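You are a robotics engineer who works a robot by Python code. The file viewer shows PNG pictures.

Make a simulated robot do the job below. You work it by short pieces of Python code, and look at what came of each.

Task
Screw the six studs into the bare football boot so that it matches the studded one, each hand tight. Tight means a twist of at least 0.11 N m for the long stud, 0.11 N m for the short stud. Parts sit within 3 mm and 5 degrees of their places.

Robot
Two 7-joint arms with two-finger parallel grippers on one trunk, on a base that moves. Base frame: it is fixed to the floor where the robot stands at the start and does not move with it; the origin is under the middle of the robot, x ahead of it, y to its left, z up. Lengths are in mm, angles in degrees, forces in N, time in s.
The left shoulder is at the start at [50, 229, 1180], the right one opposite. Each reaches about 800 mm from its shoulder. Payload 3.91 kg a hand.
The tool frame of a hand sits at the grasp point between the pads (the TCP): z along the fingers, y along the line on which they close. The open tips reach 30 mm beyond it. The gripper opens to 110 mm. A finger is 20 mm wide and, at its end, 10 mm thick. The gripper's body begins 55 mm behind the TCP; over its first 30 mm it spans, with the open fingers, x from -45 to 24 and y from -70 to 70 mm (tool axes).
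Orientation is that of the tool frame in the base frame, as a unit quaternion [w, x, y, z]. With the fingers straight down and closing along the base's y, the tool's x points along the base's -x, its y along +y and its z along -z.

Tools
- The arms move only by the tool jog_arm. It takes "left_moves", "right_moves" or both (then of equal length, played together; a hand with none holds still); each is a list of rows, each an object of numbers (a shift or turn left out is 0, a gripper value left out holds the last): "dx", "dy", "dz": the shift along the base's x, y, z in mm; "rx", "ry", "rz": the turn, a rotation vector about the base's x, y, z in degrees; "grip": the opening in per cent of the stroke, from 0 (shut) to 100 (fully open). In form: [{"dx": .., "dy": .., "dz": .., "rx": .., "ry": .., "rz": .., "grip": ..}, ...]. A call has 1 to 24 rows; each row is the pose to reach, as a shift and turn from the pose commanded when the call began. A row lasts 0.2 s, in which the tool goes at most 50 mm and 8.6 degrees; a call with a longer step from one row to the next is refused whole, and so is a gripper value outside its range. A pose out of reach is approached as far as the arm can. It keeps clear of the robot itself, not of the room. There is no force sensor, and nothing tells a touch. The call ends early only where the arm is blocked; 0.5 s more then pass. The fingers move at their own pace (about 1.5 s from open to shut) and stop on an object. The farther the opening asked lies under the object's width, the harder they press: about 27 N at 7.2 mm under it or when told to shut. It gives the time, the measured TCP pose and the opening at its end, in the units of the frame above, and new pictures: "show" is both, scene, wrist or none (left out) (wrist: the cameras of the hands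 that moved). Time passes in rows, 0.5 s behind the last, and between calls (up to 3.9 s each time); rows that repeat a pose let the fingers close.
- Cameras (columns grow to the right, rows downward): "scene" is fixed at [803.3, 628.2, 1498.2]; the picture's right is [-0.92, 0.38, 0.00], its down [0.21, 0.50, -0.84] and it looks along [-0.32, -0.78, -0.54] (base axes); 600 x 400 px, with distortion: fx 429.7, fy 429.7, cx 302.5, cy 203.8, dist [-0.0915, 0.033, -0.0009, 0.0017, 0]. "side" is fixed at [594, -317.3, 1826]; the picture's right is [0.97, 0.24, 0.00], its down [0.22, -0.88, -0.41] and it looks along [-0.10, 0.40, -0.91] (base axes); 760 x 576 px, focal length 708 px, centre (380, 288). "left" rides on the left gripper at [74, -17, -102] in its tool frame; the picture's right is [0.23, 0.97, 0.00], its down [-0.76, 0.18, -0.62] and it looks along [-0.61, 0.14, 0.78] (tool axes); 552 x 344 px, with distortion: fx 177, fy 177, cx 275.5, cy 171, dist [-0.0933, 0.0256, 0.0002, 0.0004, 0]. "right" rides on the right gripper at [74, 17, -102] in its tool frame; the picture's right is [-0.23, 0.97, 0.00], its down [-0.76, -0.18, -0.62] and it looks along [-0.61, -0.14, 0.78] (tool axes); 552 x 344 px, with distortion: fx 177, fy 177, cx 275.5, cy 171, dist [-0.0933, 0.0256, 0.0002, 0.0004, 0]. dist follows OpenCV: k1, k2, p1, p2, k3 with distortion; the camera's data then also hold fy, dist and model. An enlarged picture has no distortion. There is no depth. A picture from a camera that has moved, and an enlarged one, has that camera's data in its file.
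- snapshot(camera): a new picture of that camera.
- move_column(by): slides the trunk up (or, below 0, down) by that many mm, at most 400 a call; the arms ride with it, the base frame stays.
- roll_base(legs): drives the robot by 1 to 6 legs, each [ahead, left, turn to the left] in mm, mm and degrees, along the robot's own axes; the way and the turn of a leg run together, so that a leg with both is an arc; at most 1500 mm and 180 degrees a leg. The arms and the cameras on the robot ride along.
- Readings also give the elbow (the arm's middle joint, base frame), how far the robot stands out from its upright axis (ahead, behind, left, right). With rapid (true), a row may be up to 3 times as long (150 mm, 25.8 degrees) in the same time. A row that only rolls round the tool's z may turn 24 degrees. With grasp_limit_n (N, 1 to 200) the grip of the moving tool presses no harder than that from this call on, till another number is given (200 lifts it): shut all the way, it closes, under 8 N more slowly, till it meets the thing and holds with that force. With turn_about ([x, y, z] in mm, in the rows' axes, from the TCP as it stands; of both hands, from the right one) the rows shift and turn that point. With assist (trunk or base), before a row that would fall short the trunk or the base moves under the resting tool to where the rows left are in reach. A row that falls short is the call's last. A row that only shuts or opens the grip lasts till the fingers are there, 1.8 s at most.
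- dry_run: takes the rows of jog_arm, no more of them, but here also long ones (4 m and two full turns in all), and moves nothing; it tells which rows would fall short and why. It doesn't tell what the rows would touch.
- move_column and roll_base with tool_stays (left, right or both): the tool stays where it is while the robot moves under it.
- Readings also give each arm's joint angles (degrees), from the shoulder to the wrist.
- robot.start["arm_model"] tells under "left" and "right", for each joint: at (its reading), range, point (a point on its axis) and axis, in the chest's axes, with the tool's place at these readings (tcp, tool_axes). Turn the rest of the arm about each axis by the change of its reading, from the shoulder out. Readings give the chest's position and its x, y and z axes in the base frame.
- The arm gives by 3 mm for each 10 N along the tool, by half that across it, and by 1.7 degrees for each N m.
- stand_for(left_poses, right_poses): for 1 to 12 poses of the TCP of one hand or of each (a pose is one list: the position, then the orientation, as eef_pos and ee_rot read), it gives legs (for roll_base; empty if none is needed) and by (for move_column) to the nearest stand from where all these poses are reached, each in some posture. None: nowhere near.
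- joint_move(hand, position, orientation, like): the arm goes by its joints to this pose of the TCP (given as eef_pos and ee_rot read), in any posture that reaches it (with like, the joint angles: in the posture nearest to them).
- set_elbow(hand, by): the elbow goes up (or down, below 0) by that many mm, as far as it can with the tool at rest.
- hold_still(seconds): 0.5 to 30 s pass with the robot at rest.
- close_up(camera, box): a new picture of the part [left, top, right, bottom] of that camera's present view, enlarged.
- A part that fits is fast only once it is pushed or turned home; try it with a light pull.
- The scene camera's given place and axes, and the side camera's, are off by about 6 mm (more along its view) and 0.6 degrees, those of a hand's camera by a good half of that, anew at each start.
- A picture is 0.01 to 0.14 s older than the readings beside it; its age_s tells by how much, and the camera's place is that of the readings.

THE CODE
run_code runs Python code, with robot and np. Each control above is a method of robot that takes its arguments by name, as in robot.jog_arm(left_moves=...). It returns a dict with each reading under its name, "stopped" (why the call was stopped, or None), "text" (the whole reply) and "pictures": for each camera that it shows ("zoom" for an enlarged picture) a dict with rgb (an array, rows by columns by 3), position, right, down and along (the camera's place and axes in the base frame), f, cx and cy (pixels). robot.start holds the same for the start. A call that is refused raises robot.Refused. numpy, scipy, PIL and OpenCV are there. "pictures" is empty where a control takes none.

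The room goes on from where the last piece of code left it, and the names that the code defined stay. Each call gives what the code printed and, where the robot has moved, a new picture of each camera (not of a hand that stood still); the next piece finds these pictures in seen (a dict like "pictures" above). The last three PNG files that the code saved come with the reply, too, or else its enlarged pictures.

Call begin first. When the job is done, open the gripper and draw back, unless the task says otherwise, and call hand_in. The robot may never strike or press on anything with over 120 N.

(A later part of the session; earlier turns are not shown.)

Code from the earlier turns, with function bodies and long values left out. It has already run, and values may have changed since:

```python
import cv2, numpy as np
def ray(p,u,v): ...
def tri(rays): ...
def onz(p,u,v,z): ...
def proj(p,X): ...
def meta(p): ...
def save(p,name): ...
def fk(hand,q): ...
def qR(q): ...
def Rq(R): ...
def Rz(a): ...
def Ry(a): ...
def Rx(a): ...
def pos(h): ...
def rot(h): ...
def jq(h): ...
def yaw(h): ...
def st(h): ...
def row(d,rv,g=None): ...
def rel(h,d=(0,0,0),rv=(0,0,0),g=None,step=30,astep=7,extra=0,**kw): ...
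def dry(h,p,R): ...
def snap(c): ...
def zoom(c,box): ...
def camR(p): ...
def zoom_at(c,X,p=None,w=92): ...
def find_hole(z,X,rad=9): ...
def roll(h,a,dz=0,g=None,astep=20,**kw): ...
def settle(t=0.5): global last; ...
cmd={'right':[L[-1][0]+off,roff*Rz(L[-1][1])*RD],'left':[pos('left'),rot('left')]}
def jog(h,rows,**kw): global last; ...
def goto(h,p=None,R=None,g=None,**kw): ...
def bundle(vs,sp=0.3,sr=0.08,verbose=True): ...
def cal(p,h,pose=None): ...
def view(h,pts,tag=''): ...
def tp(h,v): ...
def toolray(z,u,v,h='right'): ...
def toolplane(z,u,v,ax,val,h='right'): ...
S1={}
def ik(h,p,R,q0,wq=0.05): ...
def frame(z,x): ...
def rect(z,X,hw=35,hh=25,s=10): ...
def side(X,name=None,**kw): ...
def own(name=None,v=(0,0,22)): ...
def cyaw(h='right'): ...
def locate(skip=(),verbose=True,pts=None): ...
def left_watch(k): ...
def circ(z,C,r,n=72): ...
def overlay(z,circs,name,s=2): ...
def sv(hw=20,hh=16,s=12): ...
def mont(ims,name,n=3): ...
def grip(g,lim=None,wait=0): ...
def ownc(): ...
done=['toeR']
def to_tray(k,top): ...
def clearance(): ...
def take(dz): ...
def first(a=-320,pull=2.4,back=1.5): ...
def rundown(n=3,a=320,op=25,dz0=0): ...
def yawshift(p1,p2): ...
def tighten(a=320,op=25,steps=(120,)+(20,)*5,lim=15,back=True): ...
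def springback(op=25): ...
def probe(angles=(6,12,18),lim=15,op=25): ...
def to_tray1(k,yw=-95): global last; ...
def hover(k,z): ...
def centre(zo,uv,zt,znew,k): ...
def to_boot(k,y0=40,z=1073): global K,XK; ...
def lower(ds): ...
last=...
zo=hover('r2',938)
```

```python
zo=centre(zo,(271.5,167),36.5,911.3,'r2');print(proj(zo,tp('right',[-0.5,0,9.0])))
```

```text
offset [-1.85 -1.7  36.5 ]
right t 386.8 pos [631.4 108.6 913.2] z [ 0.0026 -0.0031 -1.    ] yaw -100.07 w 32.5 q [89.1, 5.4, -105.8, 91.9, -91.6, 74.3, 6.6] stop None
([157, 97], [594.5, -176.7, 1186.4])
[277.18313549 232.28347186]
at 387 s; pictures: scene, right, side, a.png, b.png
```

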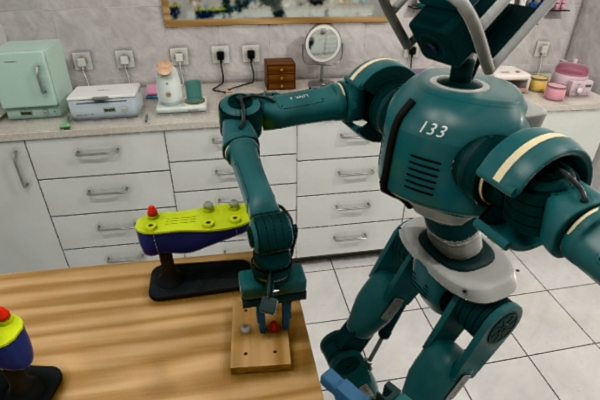

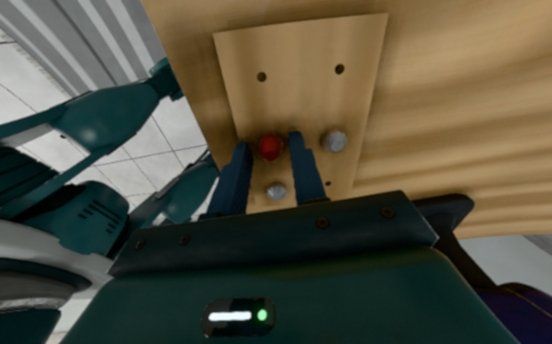

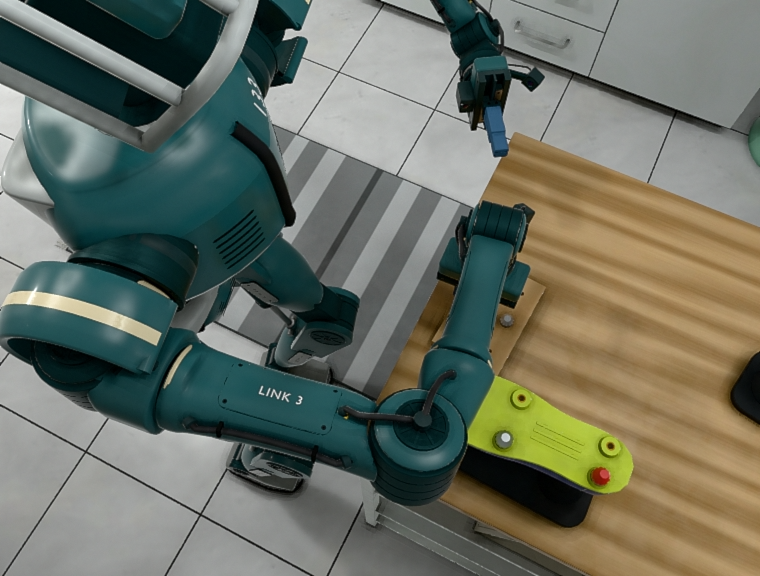

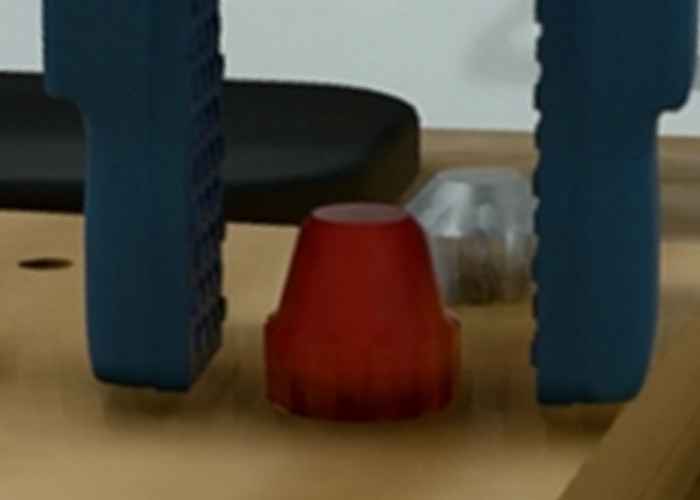

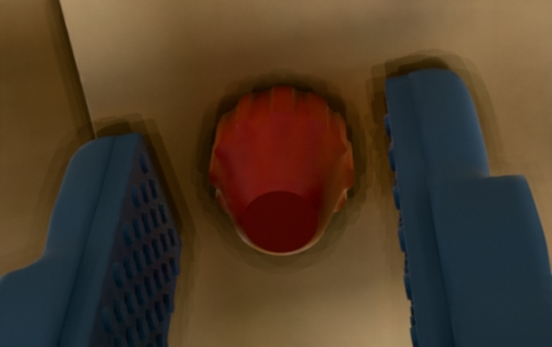

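```python
v=toolplane(zo,280,221.5,2,9.4);print(v)
X=tp('right',[v[0]+0.5,v[1]+0.2,0]);goto('right',[X[0],X[1],cmd['right'][0][2]-0.7]);b=ownc()
a=take(0);save(np.hstack([b,a]),'c.png')
zo=to_boot('heelL',y0=24,z=1074)
```

```text
[0.77878789 0.68154997 9.4       ]
width 18.5
right t 404.3 pos [ 806.9  -91.2 1074.4] z [ 0.0015  0.0024 -1.    ] yaw 23.90 w 18.5 q [98.0, 24.2, -90.6, 66.1, -84.3, 95.3, -162.1] stop None
left t 404.3 pos [ 757.5   59.  1060.8] z [ 0.3493 -0.937   0.0053] yaw -159.42 w 0.0 q [76.1, 40.9, -95.8, 98.1, 39.9, 16.7, -53.8] stop None
no holes seen
at 404 s; pictures: scene, right, left, side, c.png, a.png, b.png
```

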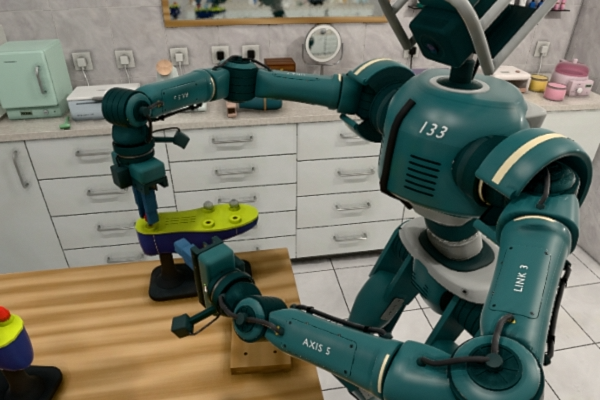

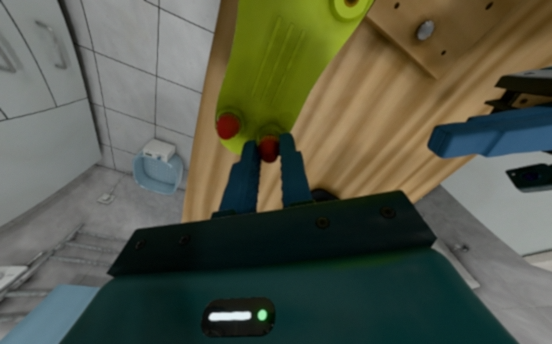

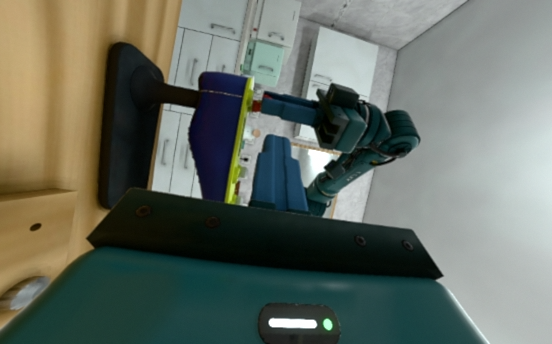

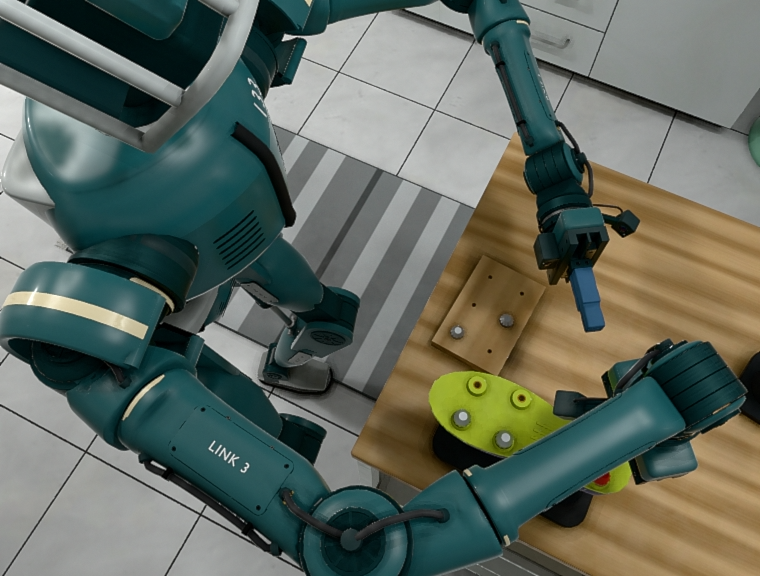

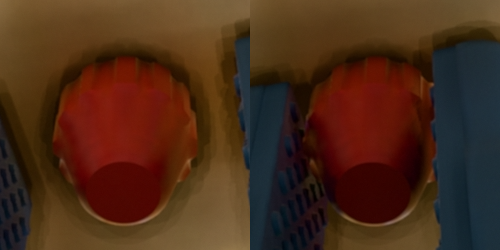

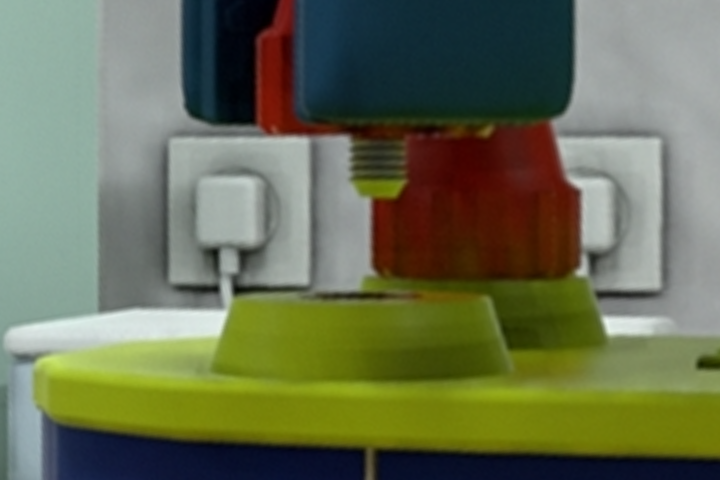

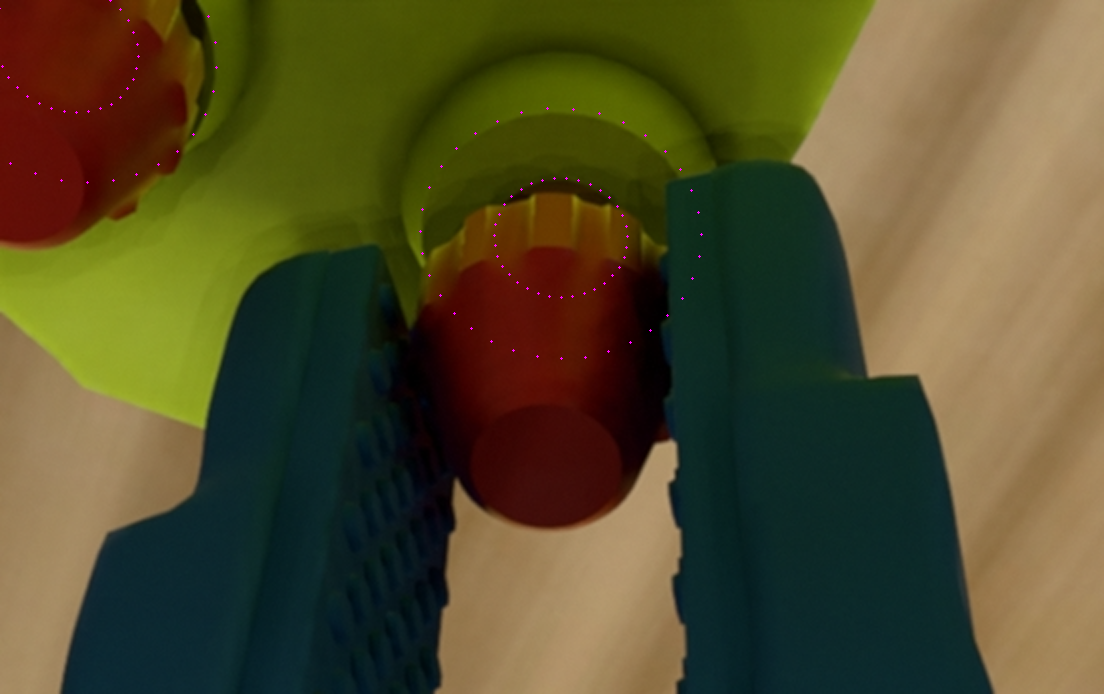

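```python
lower(([1.3,0.5,-6.2],[0,0,-2.3],[0,0,-1.2],[0,0,-0.7]))
```

```text
right t 407.4 pos [ 808.4  -91.1 1065.7] z [ 0.0043 -0.0011 -1.    ] yaw 24.01 w 18.3 q [97.2, 24.2, -90.9, 66.4, -85.0, 94.4, -161.9] stop None
[ 808.11691333  -90.3754321  1063.6       ]
at 407 s; pictures: scene, right, side, a.png, b.png
```

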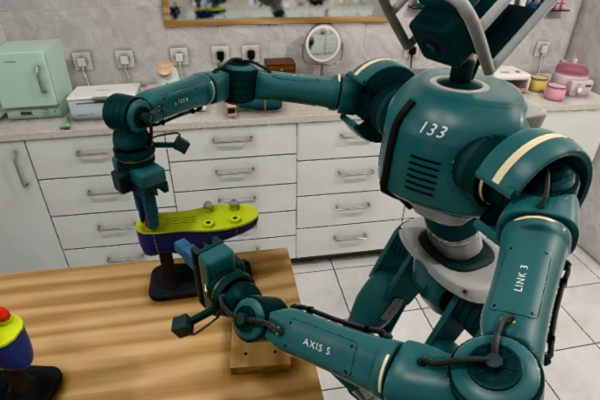

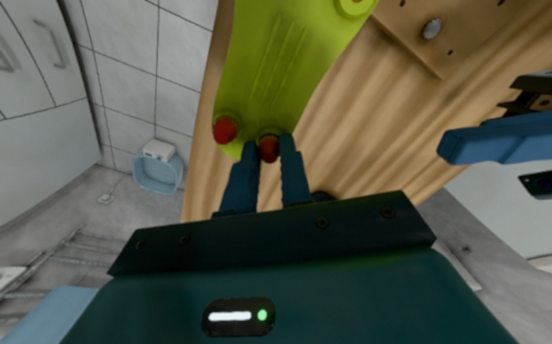

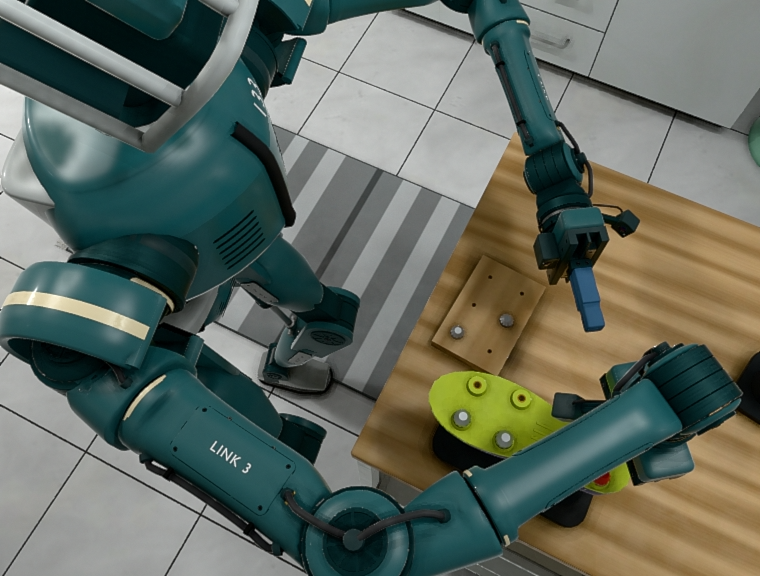

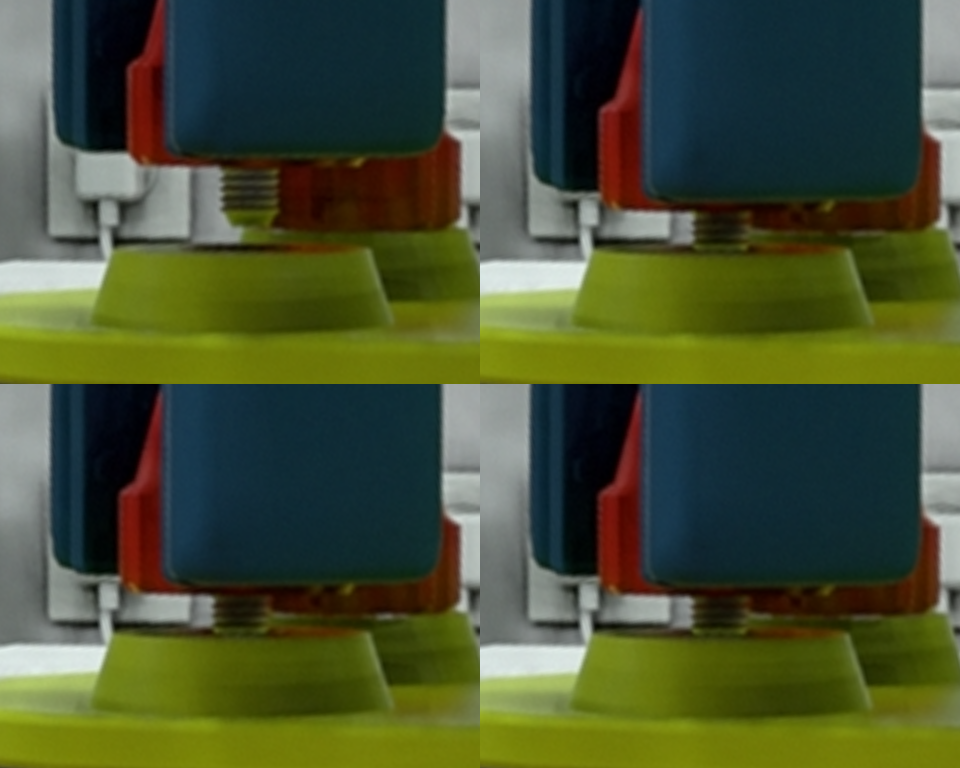

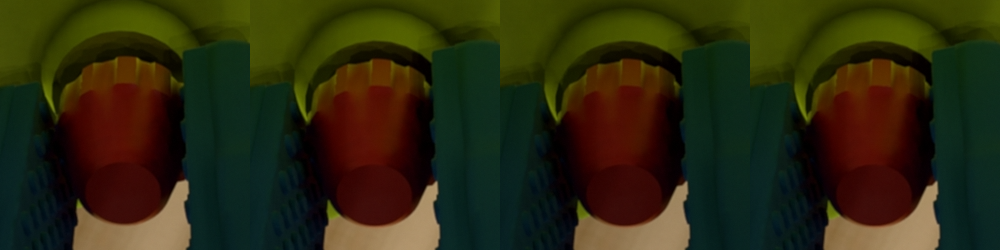

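```python
rel('right',[0,0,0.5])
first()
```

```text
right t 413.0 pos [ 806.7  -91.  1065. ] z [ 0.0017  0.0011 -1.    ] yaw 63.76 w 18.3 q [104.0, 23.3, -103.4, 66.2, -75.1, 88.2, 157.2] stop None
[ 808.11691333  -90.3754321  1064.3       ]
at 415 s; pictures: scene, right, side, a.png
```

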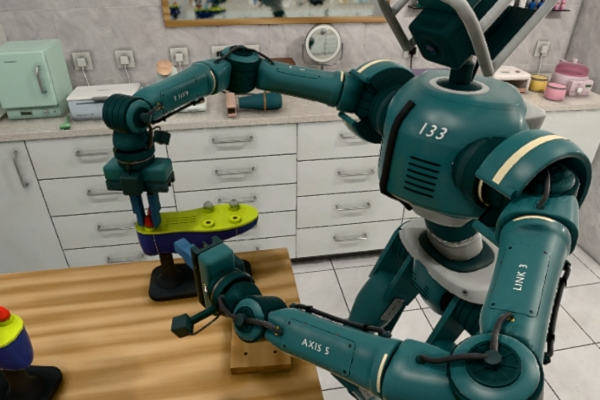

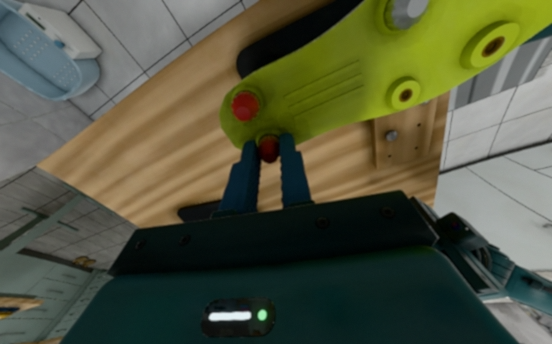

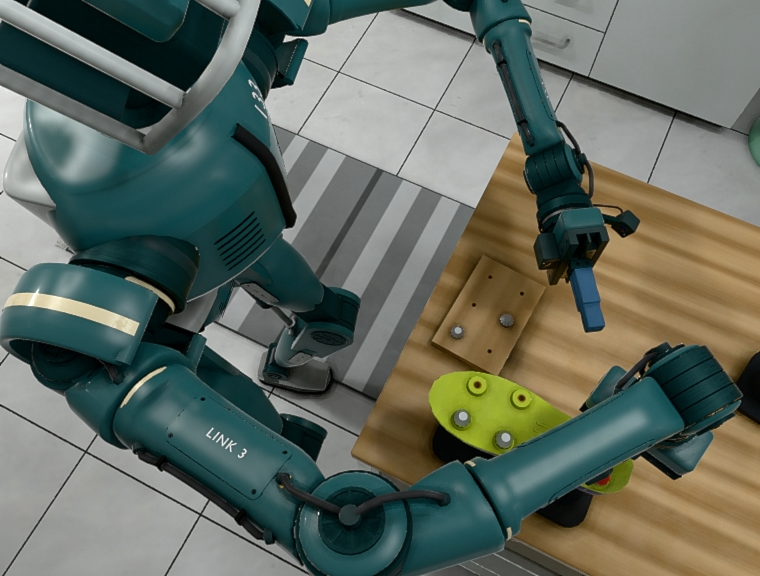

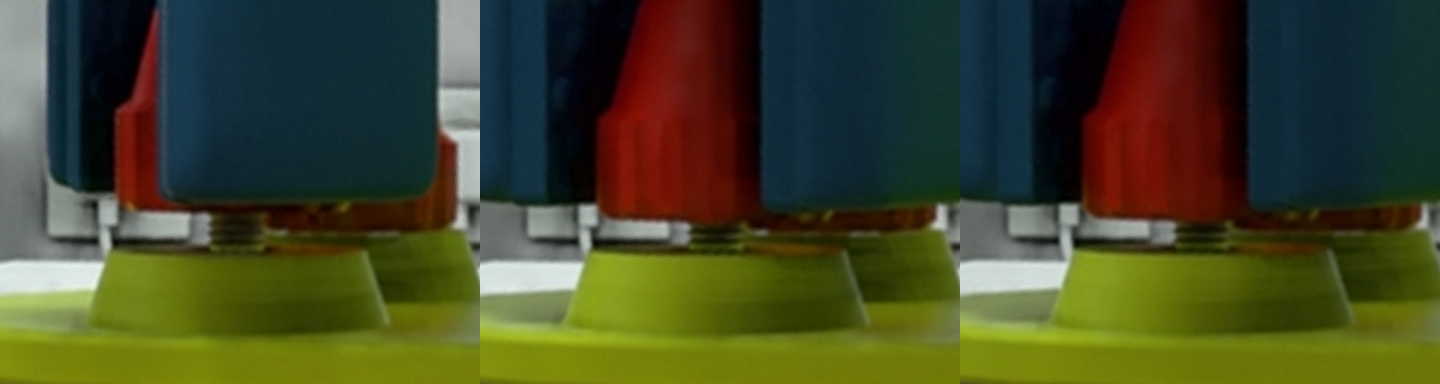

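```python
def unwind(a,lift=0):
    if lift: rel('right',[0,0,lift],step=6)
    roll('right',a)
    if lift: rel('right',[0,0,-lift],step=4)
def rundown(n=3,a=320,op=25,dz0=0,lift=0):
    grip(op);
    if dz0: rel('right',[0,0,dz0])
    ims=[sv()];ow=[ownc()]
    for s in range(n):
        unwind(a,lift);ow.append(ownc())
        grip(0,15);w0=last['right_gripper_width']
        roll('right',-a,dz=-0.71,astep=15);print(w0,last['right_gripper_width'],jq('right'),pos('right'))
        if last['stopped']: break
        grip(op);ims.append(sv())
    mont(ims,'a.png',2);mont(ow,'b.png',4);print(cmd['right'][0])
rundown(op=23,dz0=0.2,lift=13)
```

```text
18.5 18.5 [102.5, 23.6, -100.8, 66.1, -77.1, 89.4, 157.1] [ 807.6  -90.2 1064.1]
18.2 17.9 [101.1, 23.8, -98.3, 66.3, -79.1, 90.5, 157.6] [ 808.3  -89.2 1063.7]
18.6 17.9 [100.2, 24.0, -97.0, 66.5, -80.4, 91.1, 157.9] [ 807.8  -90.9 1062.1]
[ 808.11691333  -90.3754321  1062.37      ]
at 453 s; pictures: scene, right, side, a.png, b.png
```

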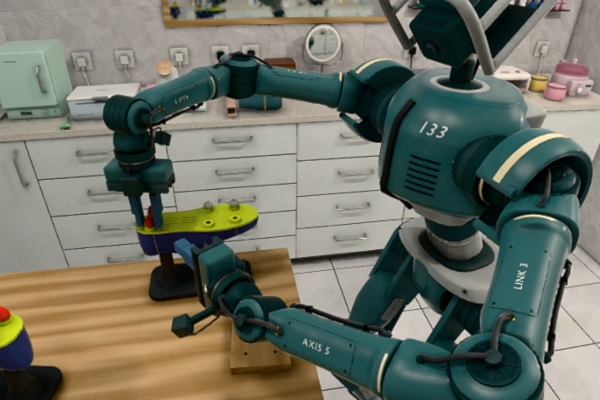

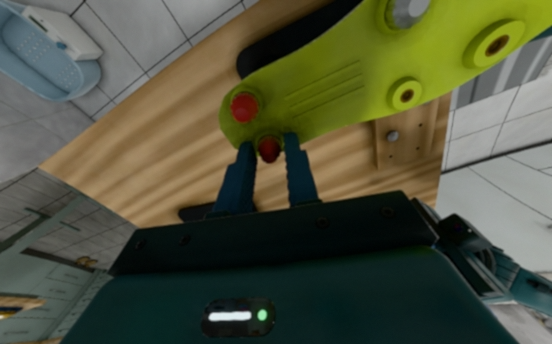

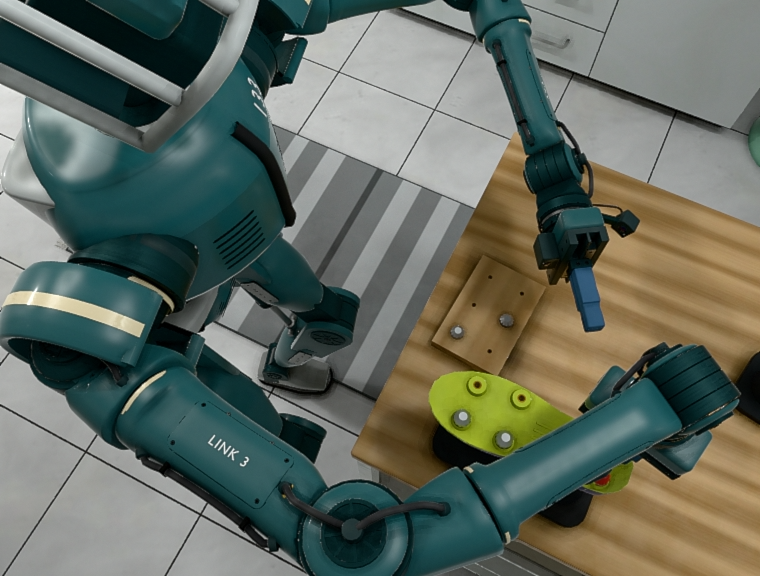

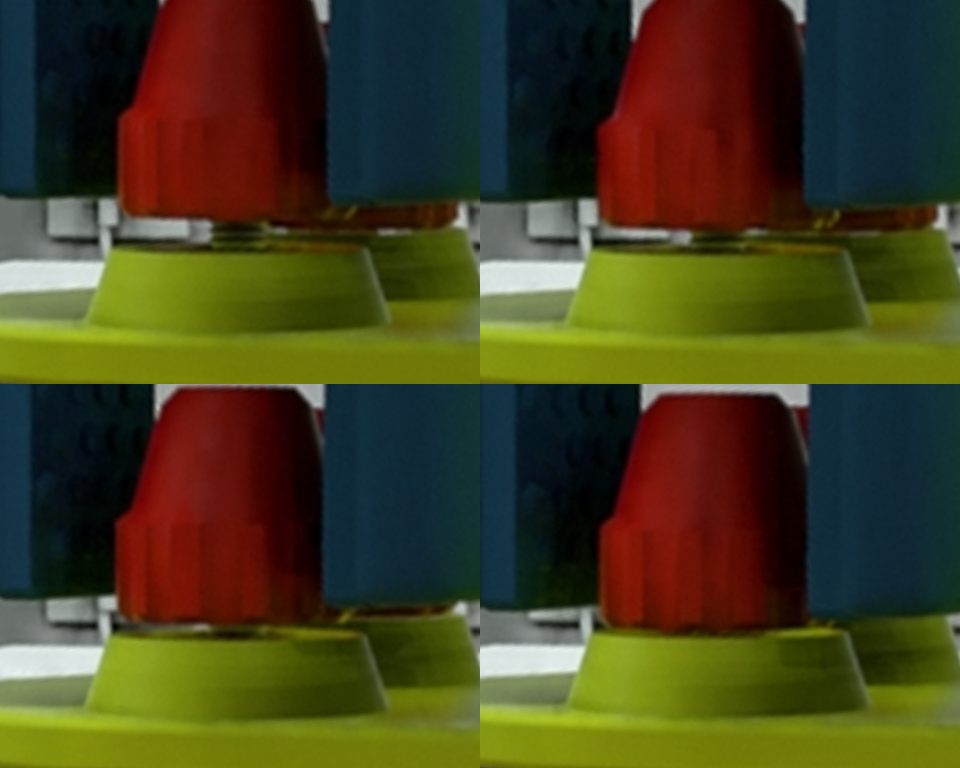

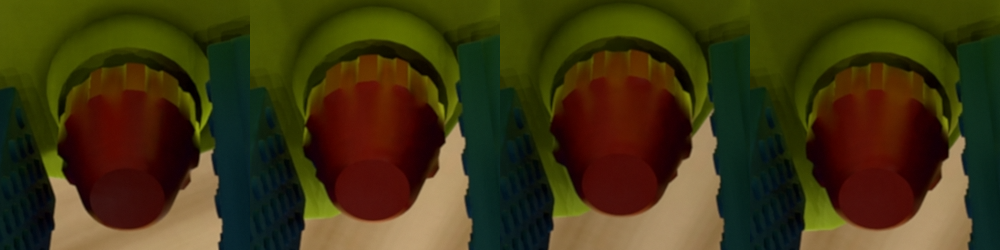

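```python
unwind(280,13)
tighten(op=23,steps=(120,)+(20,)*6,lim=13,back=False)
def probe2(op=25,lim=13,n=4):
    for i in range(n):
        grip(0,lim);w0=last['right_gripper_width']
        roll('right',-5,astep=3)
        p1=snap('right');j=jq('right')[6];grip(op);p2=snap('right')
        r,m=yawshift(p1,p2);T=-r[2]/1.7;print('probe: j7 spring %.1f'%(jq('right')[6]-j),'image',r,m,'-> %.2f Nm'%T)
        if T>0.24: break
    save(sv(),'a.png')
probe2(op=23)
```

```text
widths [17.9, 18.3, 18.3, 18.3, 18.6, 18.7, 18.3, 18.3]
j7 spring 0.0 image [ 0.06  0.   -0.17] 25 -> 0.10 Nm
probe: j7 spring 0.4 image [ 0.04  0.02 -0.42] 31 -> 0.25 Nm
at 474 s; pictures: scene, right, side, b.png, a.png
```

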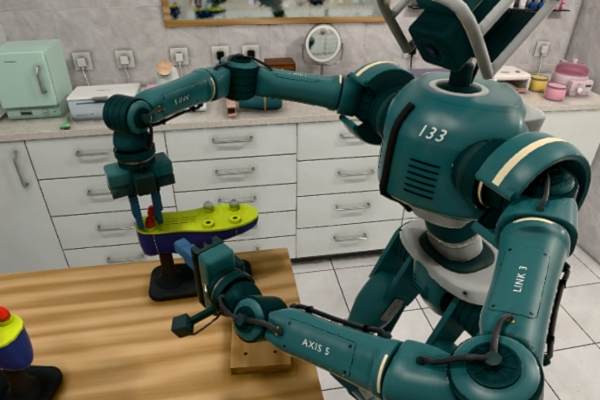

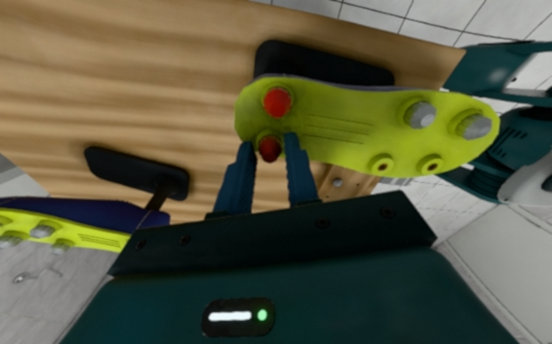

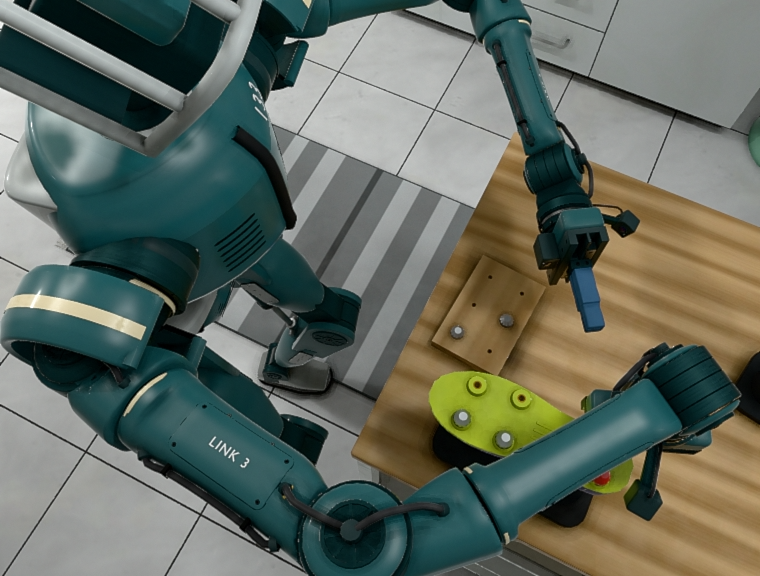

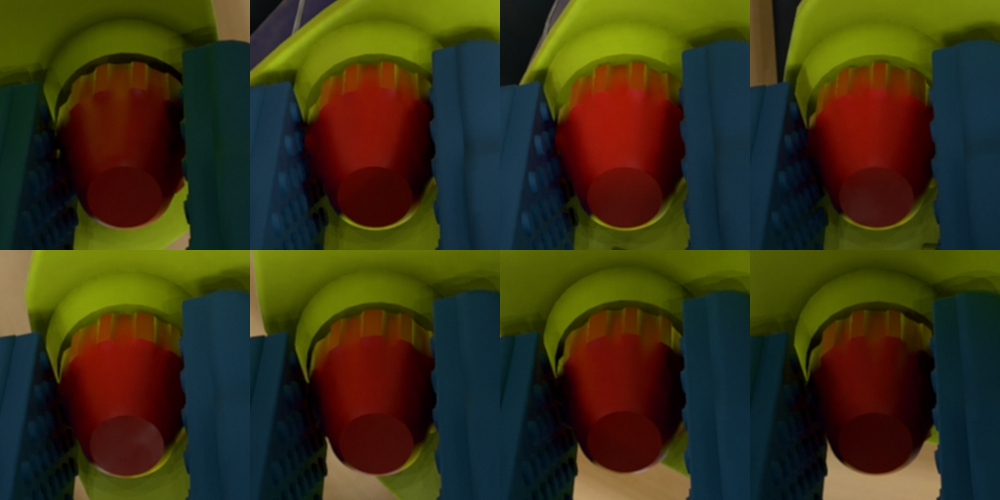

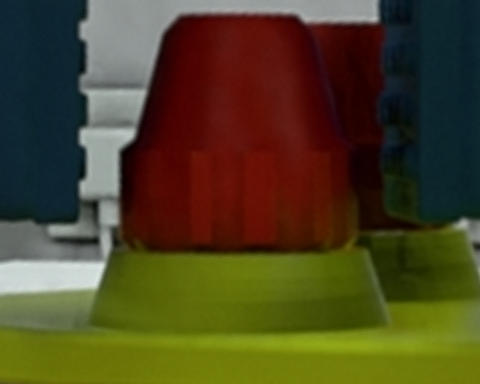

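```python
done.append('heelL')
S1['g1']=np.array([617.5,60,897.])
to_tray1('g1',-97)
if last['right_elbow'][2]<1240: last=robot.set_elbow(hand='right',by=float(1245-last['right_elbow'][2]))
zo=hover('g1',935)
```

```text
right t 485.1 pos [ 616.9   60.4 1011.1] z [-2.0e-04 -2.8e-03 -1.0e+00] yaw -96.89 w 33.2 q [95.0, 16.8, -93.3, 105.0, -85.9, 87.1, 4.6] stop None
([216, 156], [586.3, -236.4, 1216.2]) [234.4, 64.3, 1188.7]
right t 488.1 pos [616.7  60.9 935.8] z [-2.0e-04 -2.8e-03 -1.0e+00] yaw -96.89 w 33.2 q [93.2, 15.1, -104.5, 103.8, -90.4, 76.0, 5.0] stop None
([201, 107], [587.3, -231.1, 1198.2])
at 488 s; pictures: scene, right, left, side, a.png, b.png
```

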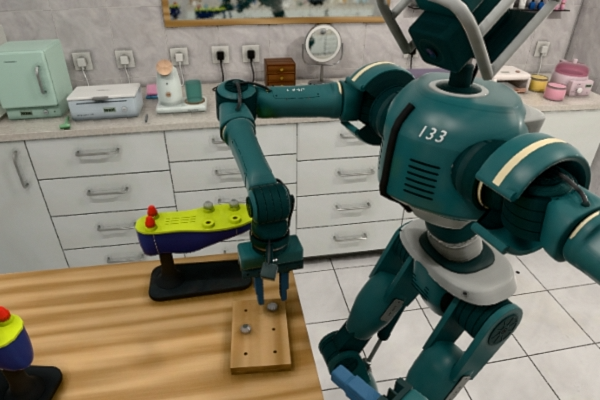

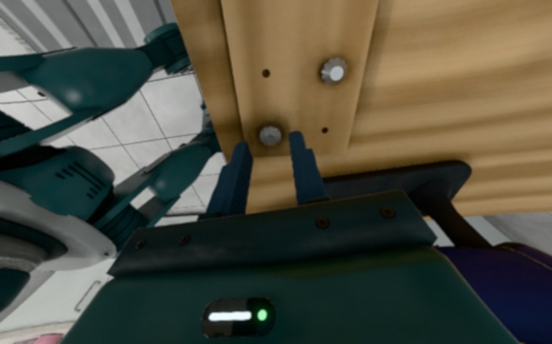

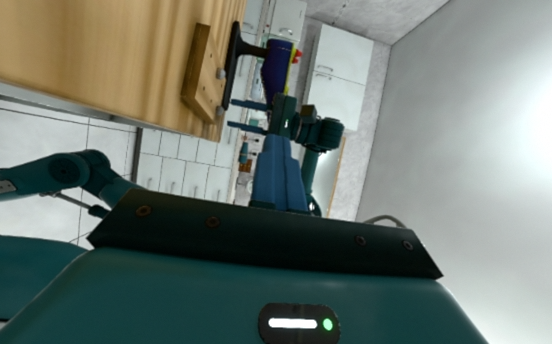

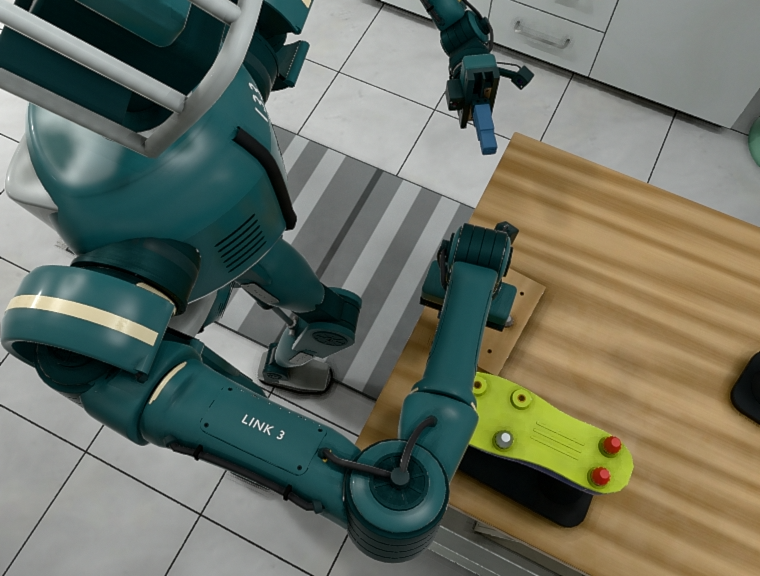

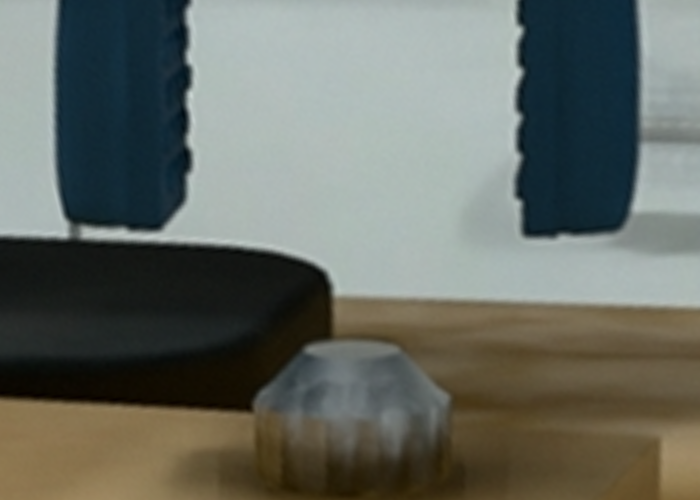

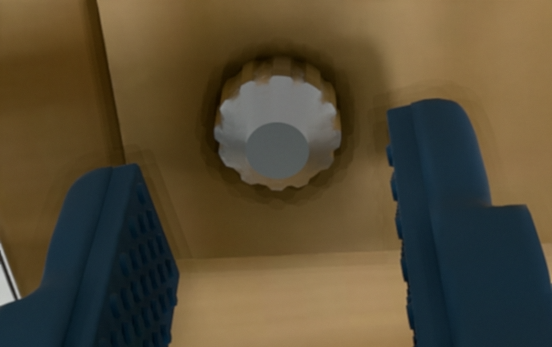

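```python
zo=centre(zo,(277,150.5),39.4,911.0,'g1');print(proj(zo,tp('right',[-0.5,0,15])))
```

```text
offset [-0.87 -0.67 39.4 ]
right t 489.9 pos [617.2  61.1 912.1] z [-2.0e-04 -2.8e-03 -1.0e+00] yaw -96.89 w 33.2 q [91.1, 14.5, -107.2, 102.9, -92.9, 73.3, 5.3] stop None
([191, 89], [590.8, -225.8, 1187.9])
[278.02835347 206.50257431]
at 490 s; pictures: scene, right, side, a.png, b.png
```

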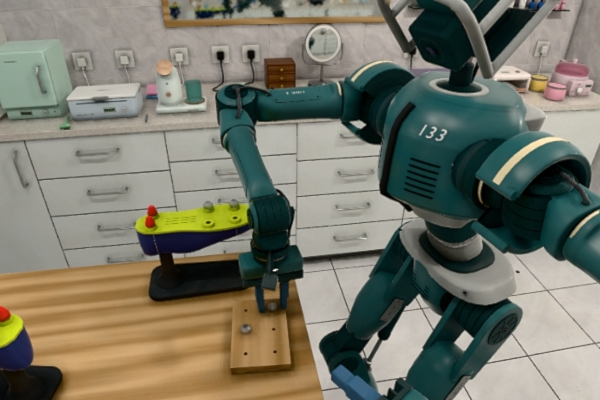

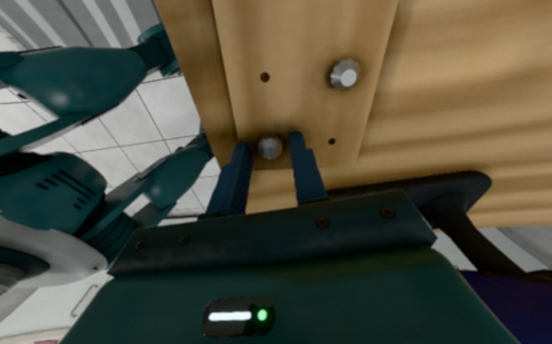

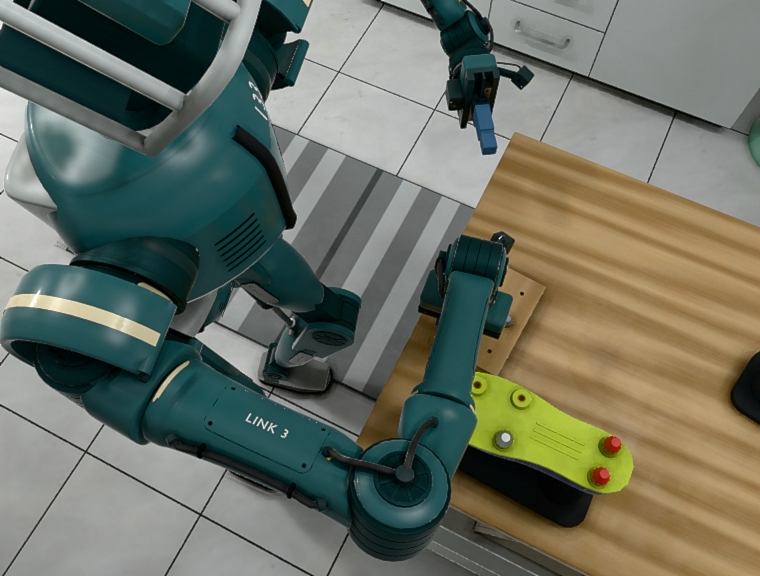

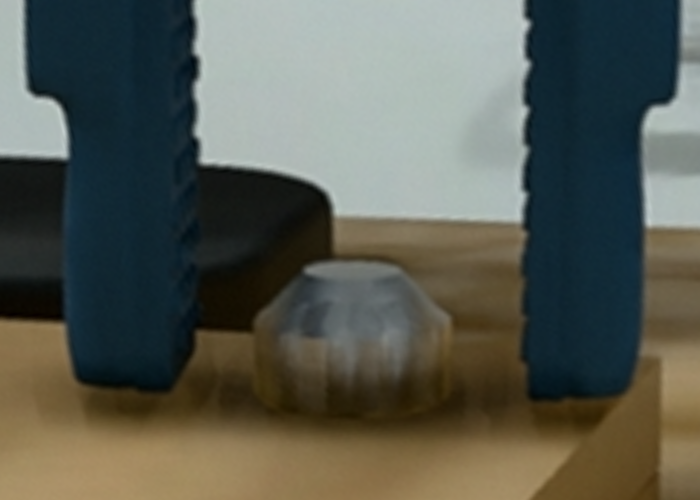

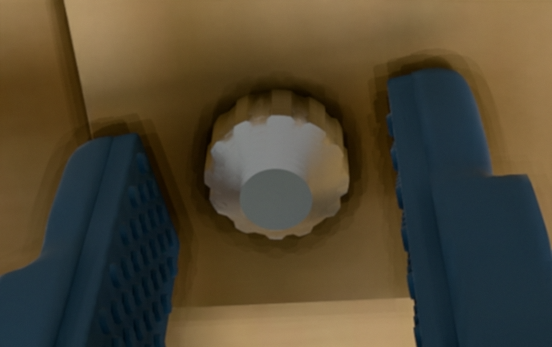

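```python
def finetake(zo,uv,zt,dz):
    v=toolplane(zo,*uv,2,zt);print(v)
    X=tp('right',[v[0]+0.5,v[1]+0.2,0]);goto('right',[X[0],X[1],cmd['right'][0][2]+dz]);b=ownc()
    a=take(0);save(np.hstack([b,a]),'c.png')
finetake(zo,(276,199.5),15.0,-0.4)
zo=to_boot('midL',y0=42,z=1073)
```

```text
[6.33578610e-01 4.23007636e-03 1.50000000e+01]
width 18.1
right t 506.2 pos [ 701.9  -60.2 1073.6] z [ 1.9e-03  7.0e-04 -1.0e+00] yaw 41.94 w 18.1 q [96.8, 32.7, -85.8, 96.1, -83.5, 97.1, -158.1] stop None
left t 506.2 pos [ 651.6   91.1 1064.6] z [ 0.348  -0.9375  0.0056] yaw -159.58 w 0.0 q [61.1, 56.0, -83.4, 123.0, 49.0, 6.5, -71.9] stop None
holes ['toeL'] err [ 0.52  0.14  0.1   0.   -0.   -0.01] res 0.00
at 506 s; pictures: scene, right, left, side, c.png, a.png, b.png
```

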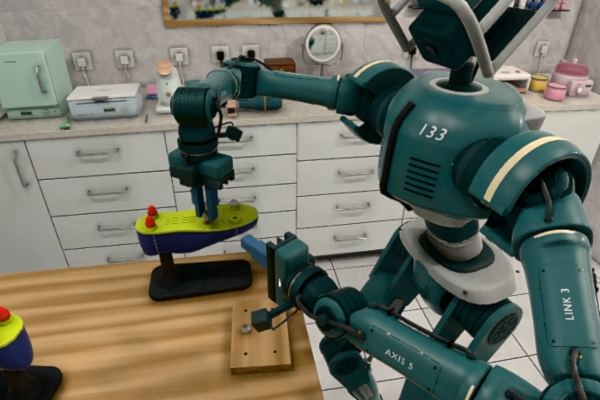

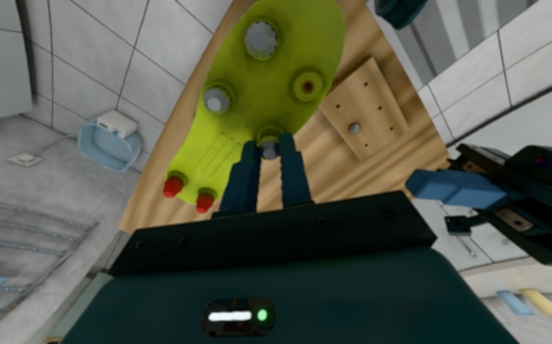

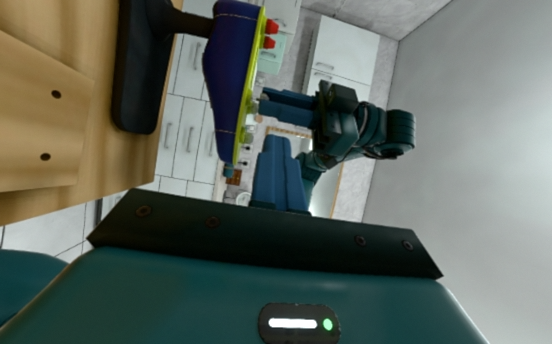

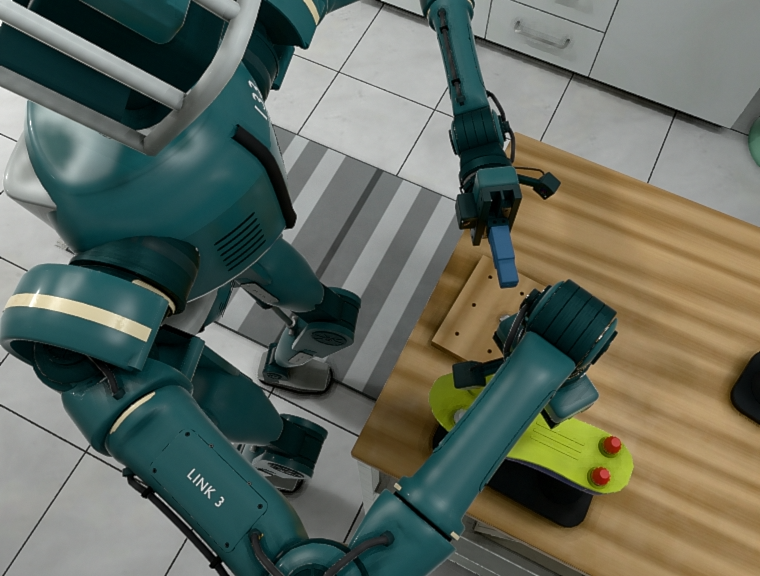

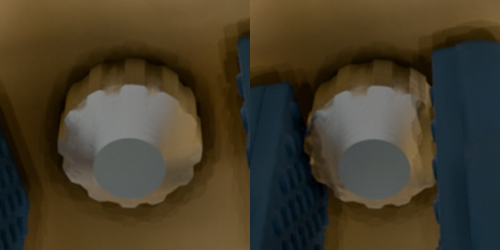

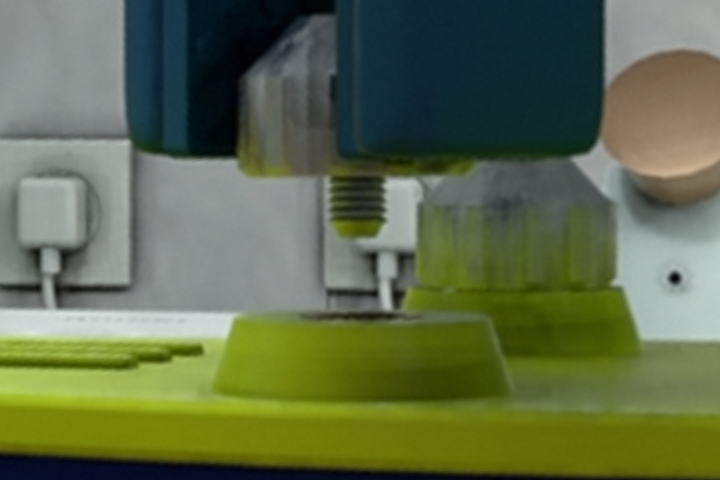

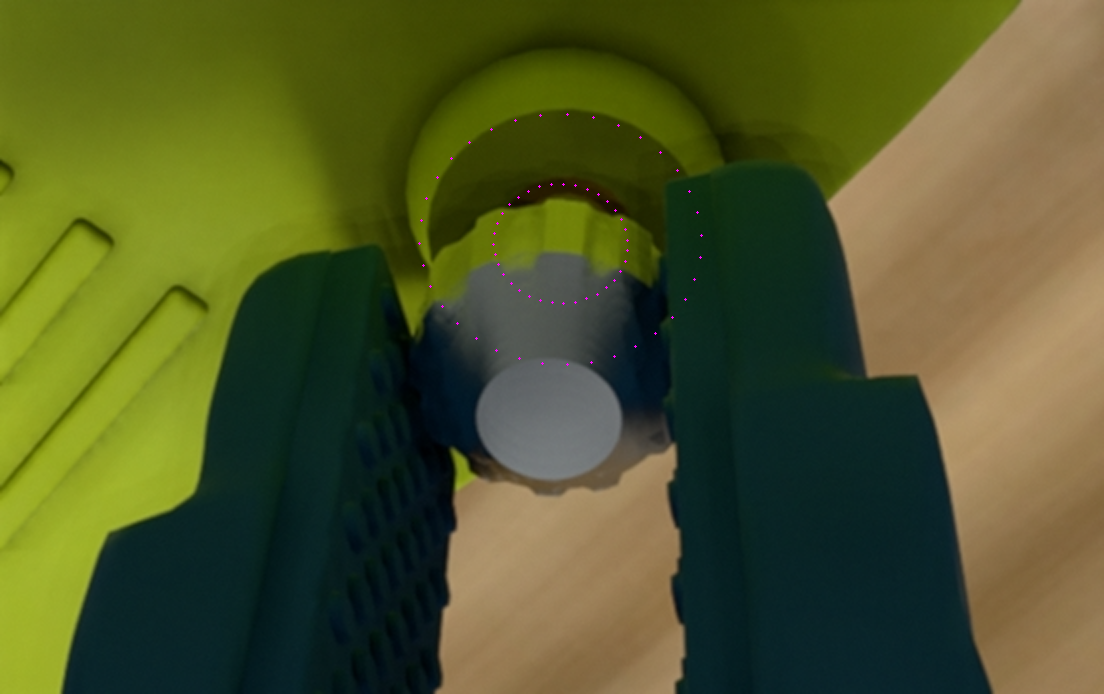

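```python
lower(([-0.3,0.3,-4.6],[0,0,-2.3],[0,0,-1.3],[0,0,-0.7]))
```

```text
right t 508.7 pos [ 701.3  -60.3 1064.8] z [ 4.4e-03 -4.0e-04 -1.0e+00] yaw 41.94 w 18.2 q [96.1, 32.8, -86.2, 96.6, -84.3, 96.4, -157.9] stop None
[ 701.49618601  -59.88863983 1064.1       ]
at 509 s; pictures: scene, right, side, a.png, b.png
```

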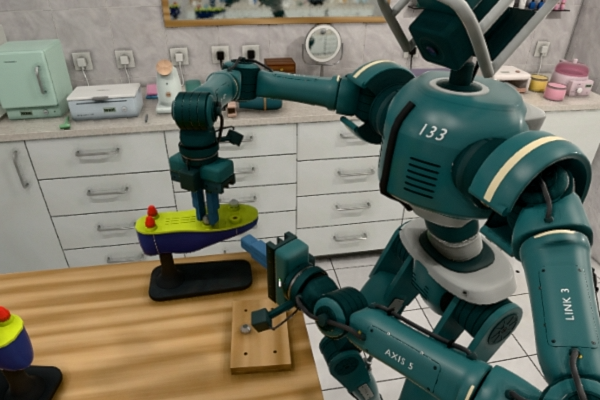

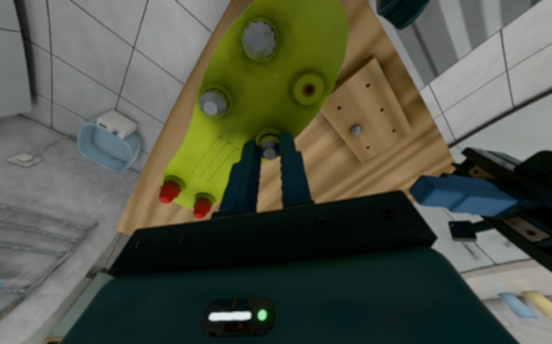

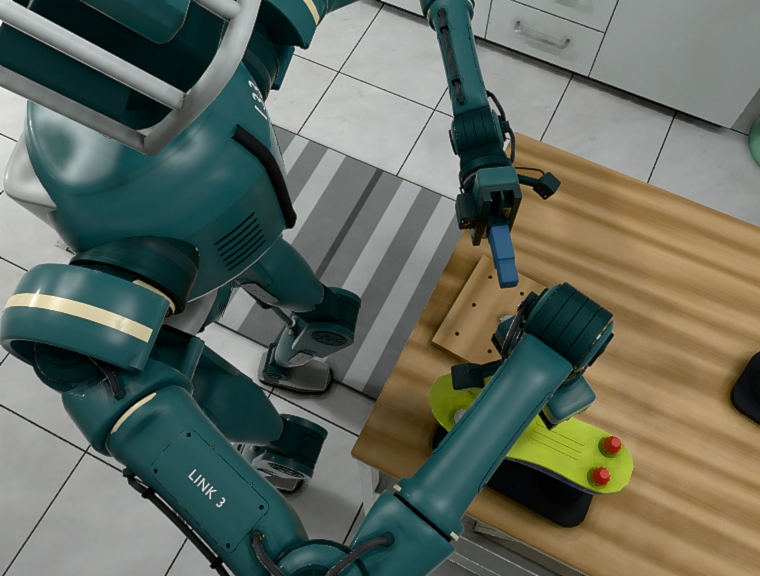

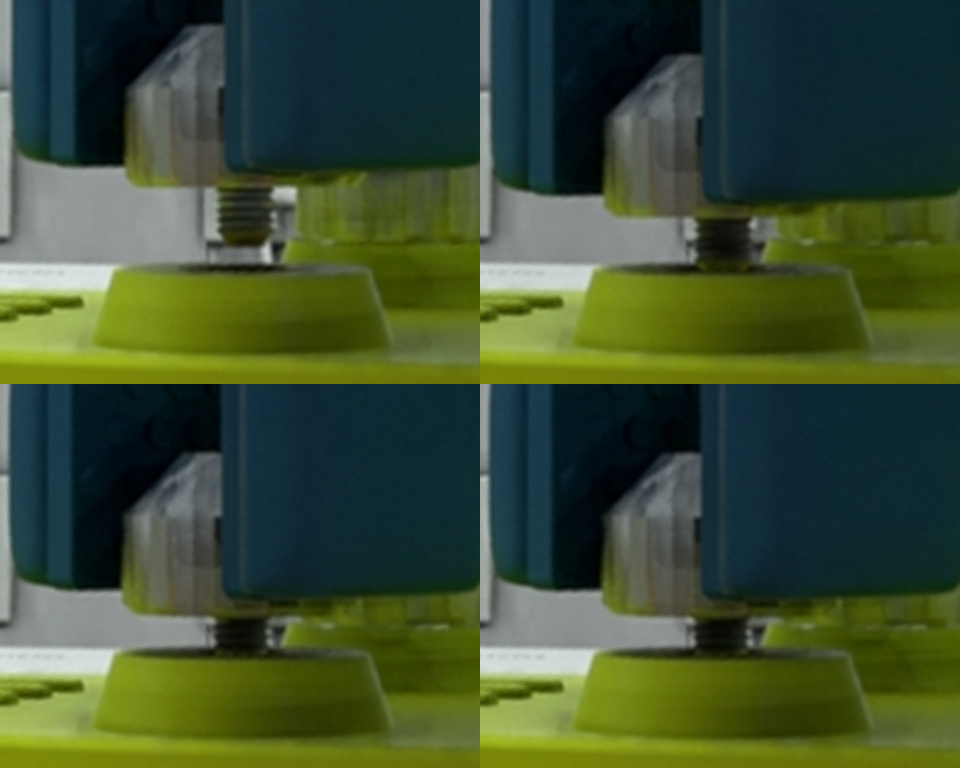

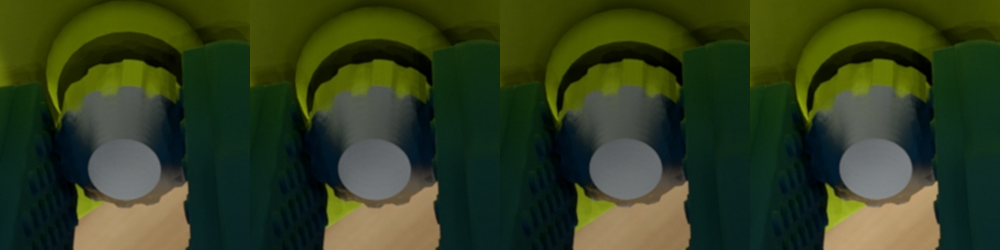

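```python
rel('right',[0,0,-0.3])
first()
```

```text
right t 514.0 pos [ 702.1  -60.6 1065.9] z [ 0.003   0.0026 -1.    ] yaw 81.97 w 18.2 q [107.9, 32.3, -101.5, 96.5, -75.2, 86.4, 160.0] stop None
[ 701.49618601  -59.88863983 1064.        ]
at 516 s; pictures: scene, right, side, a.png
```

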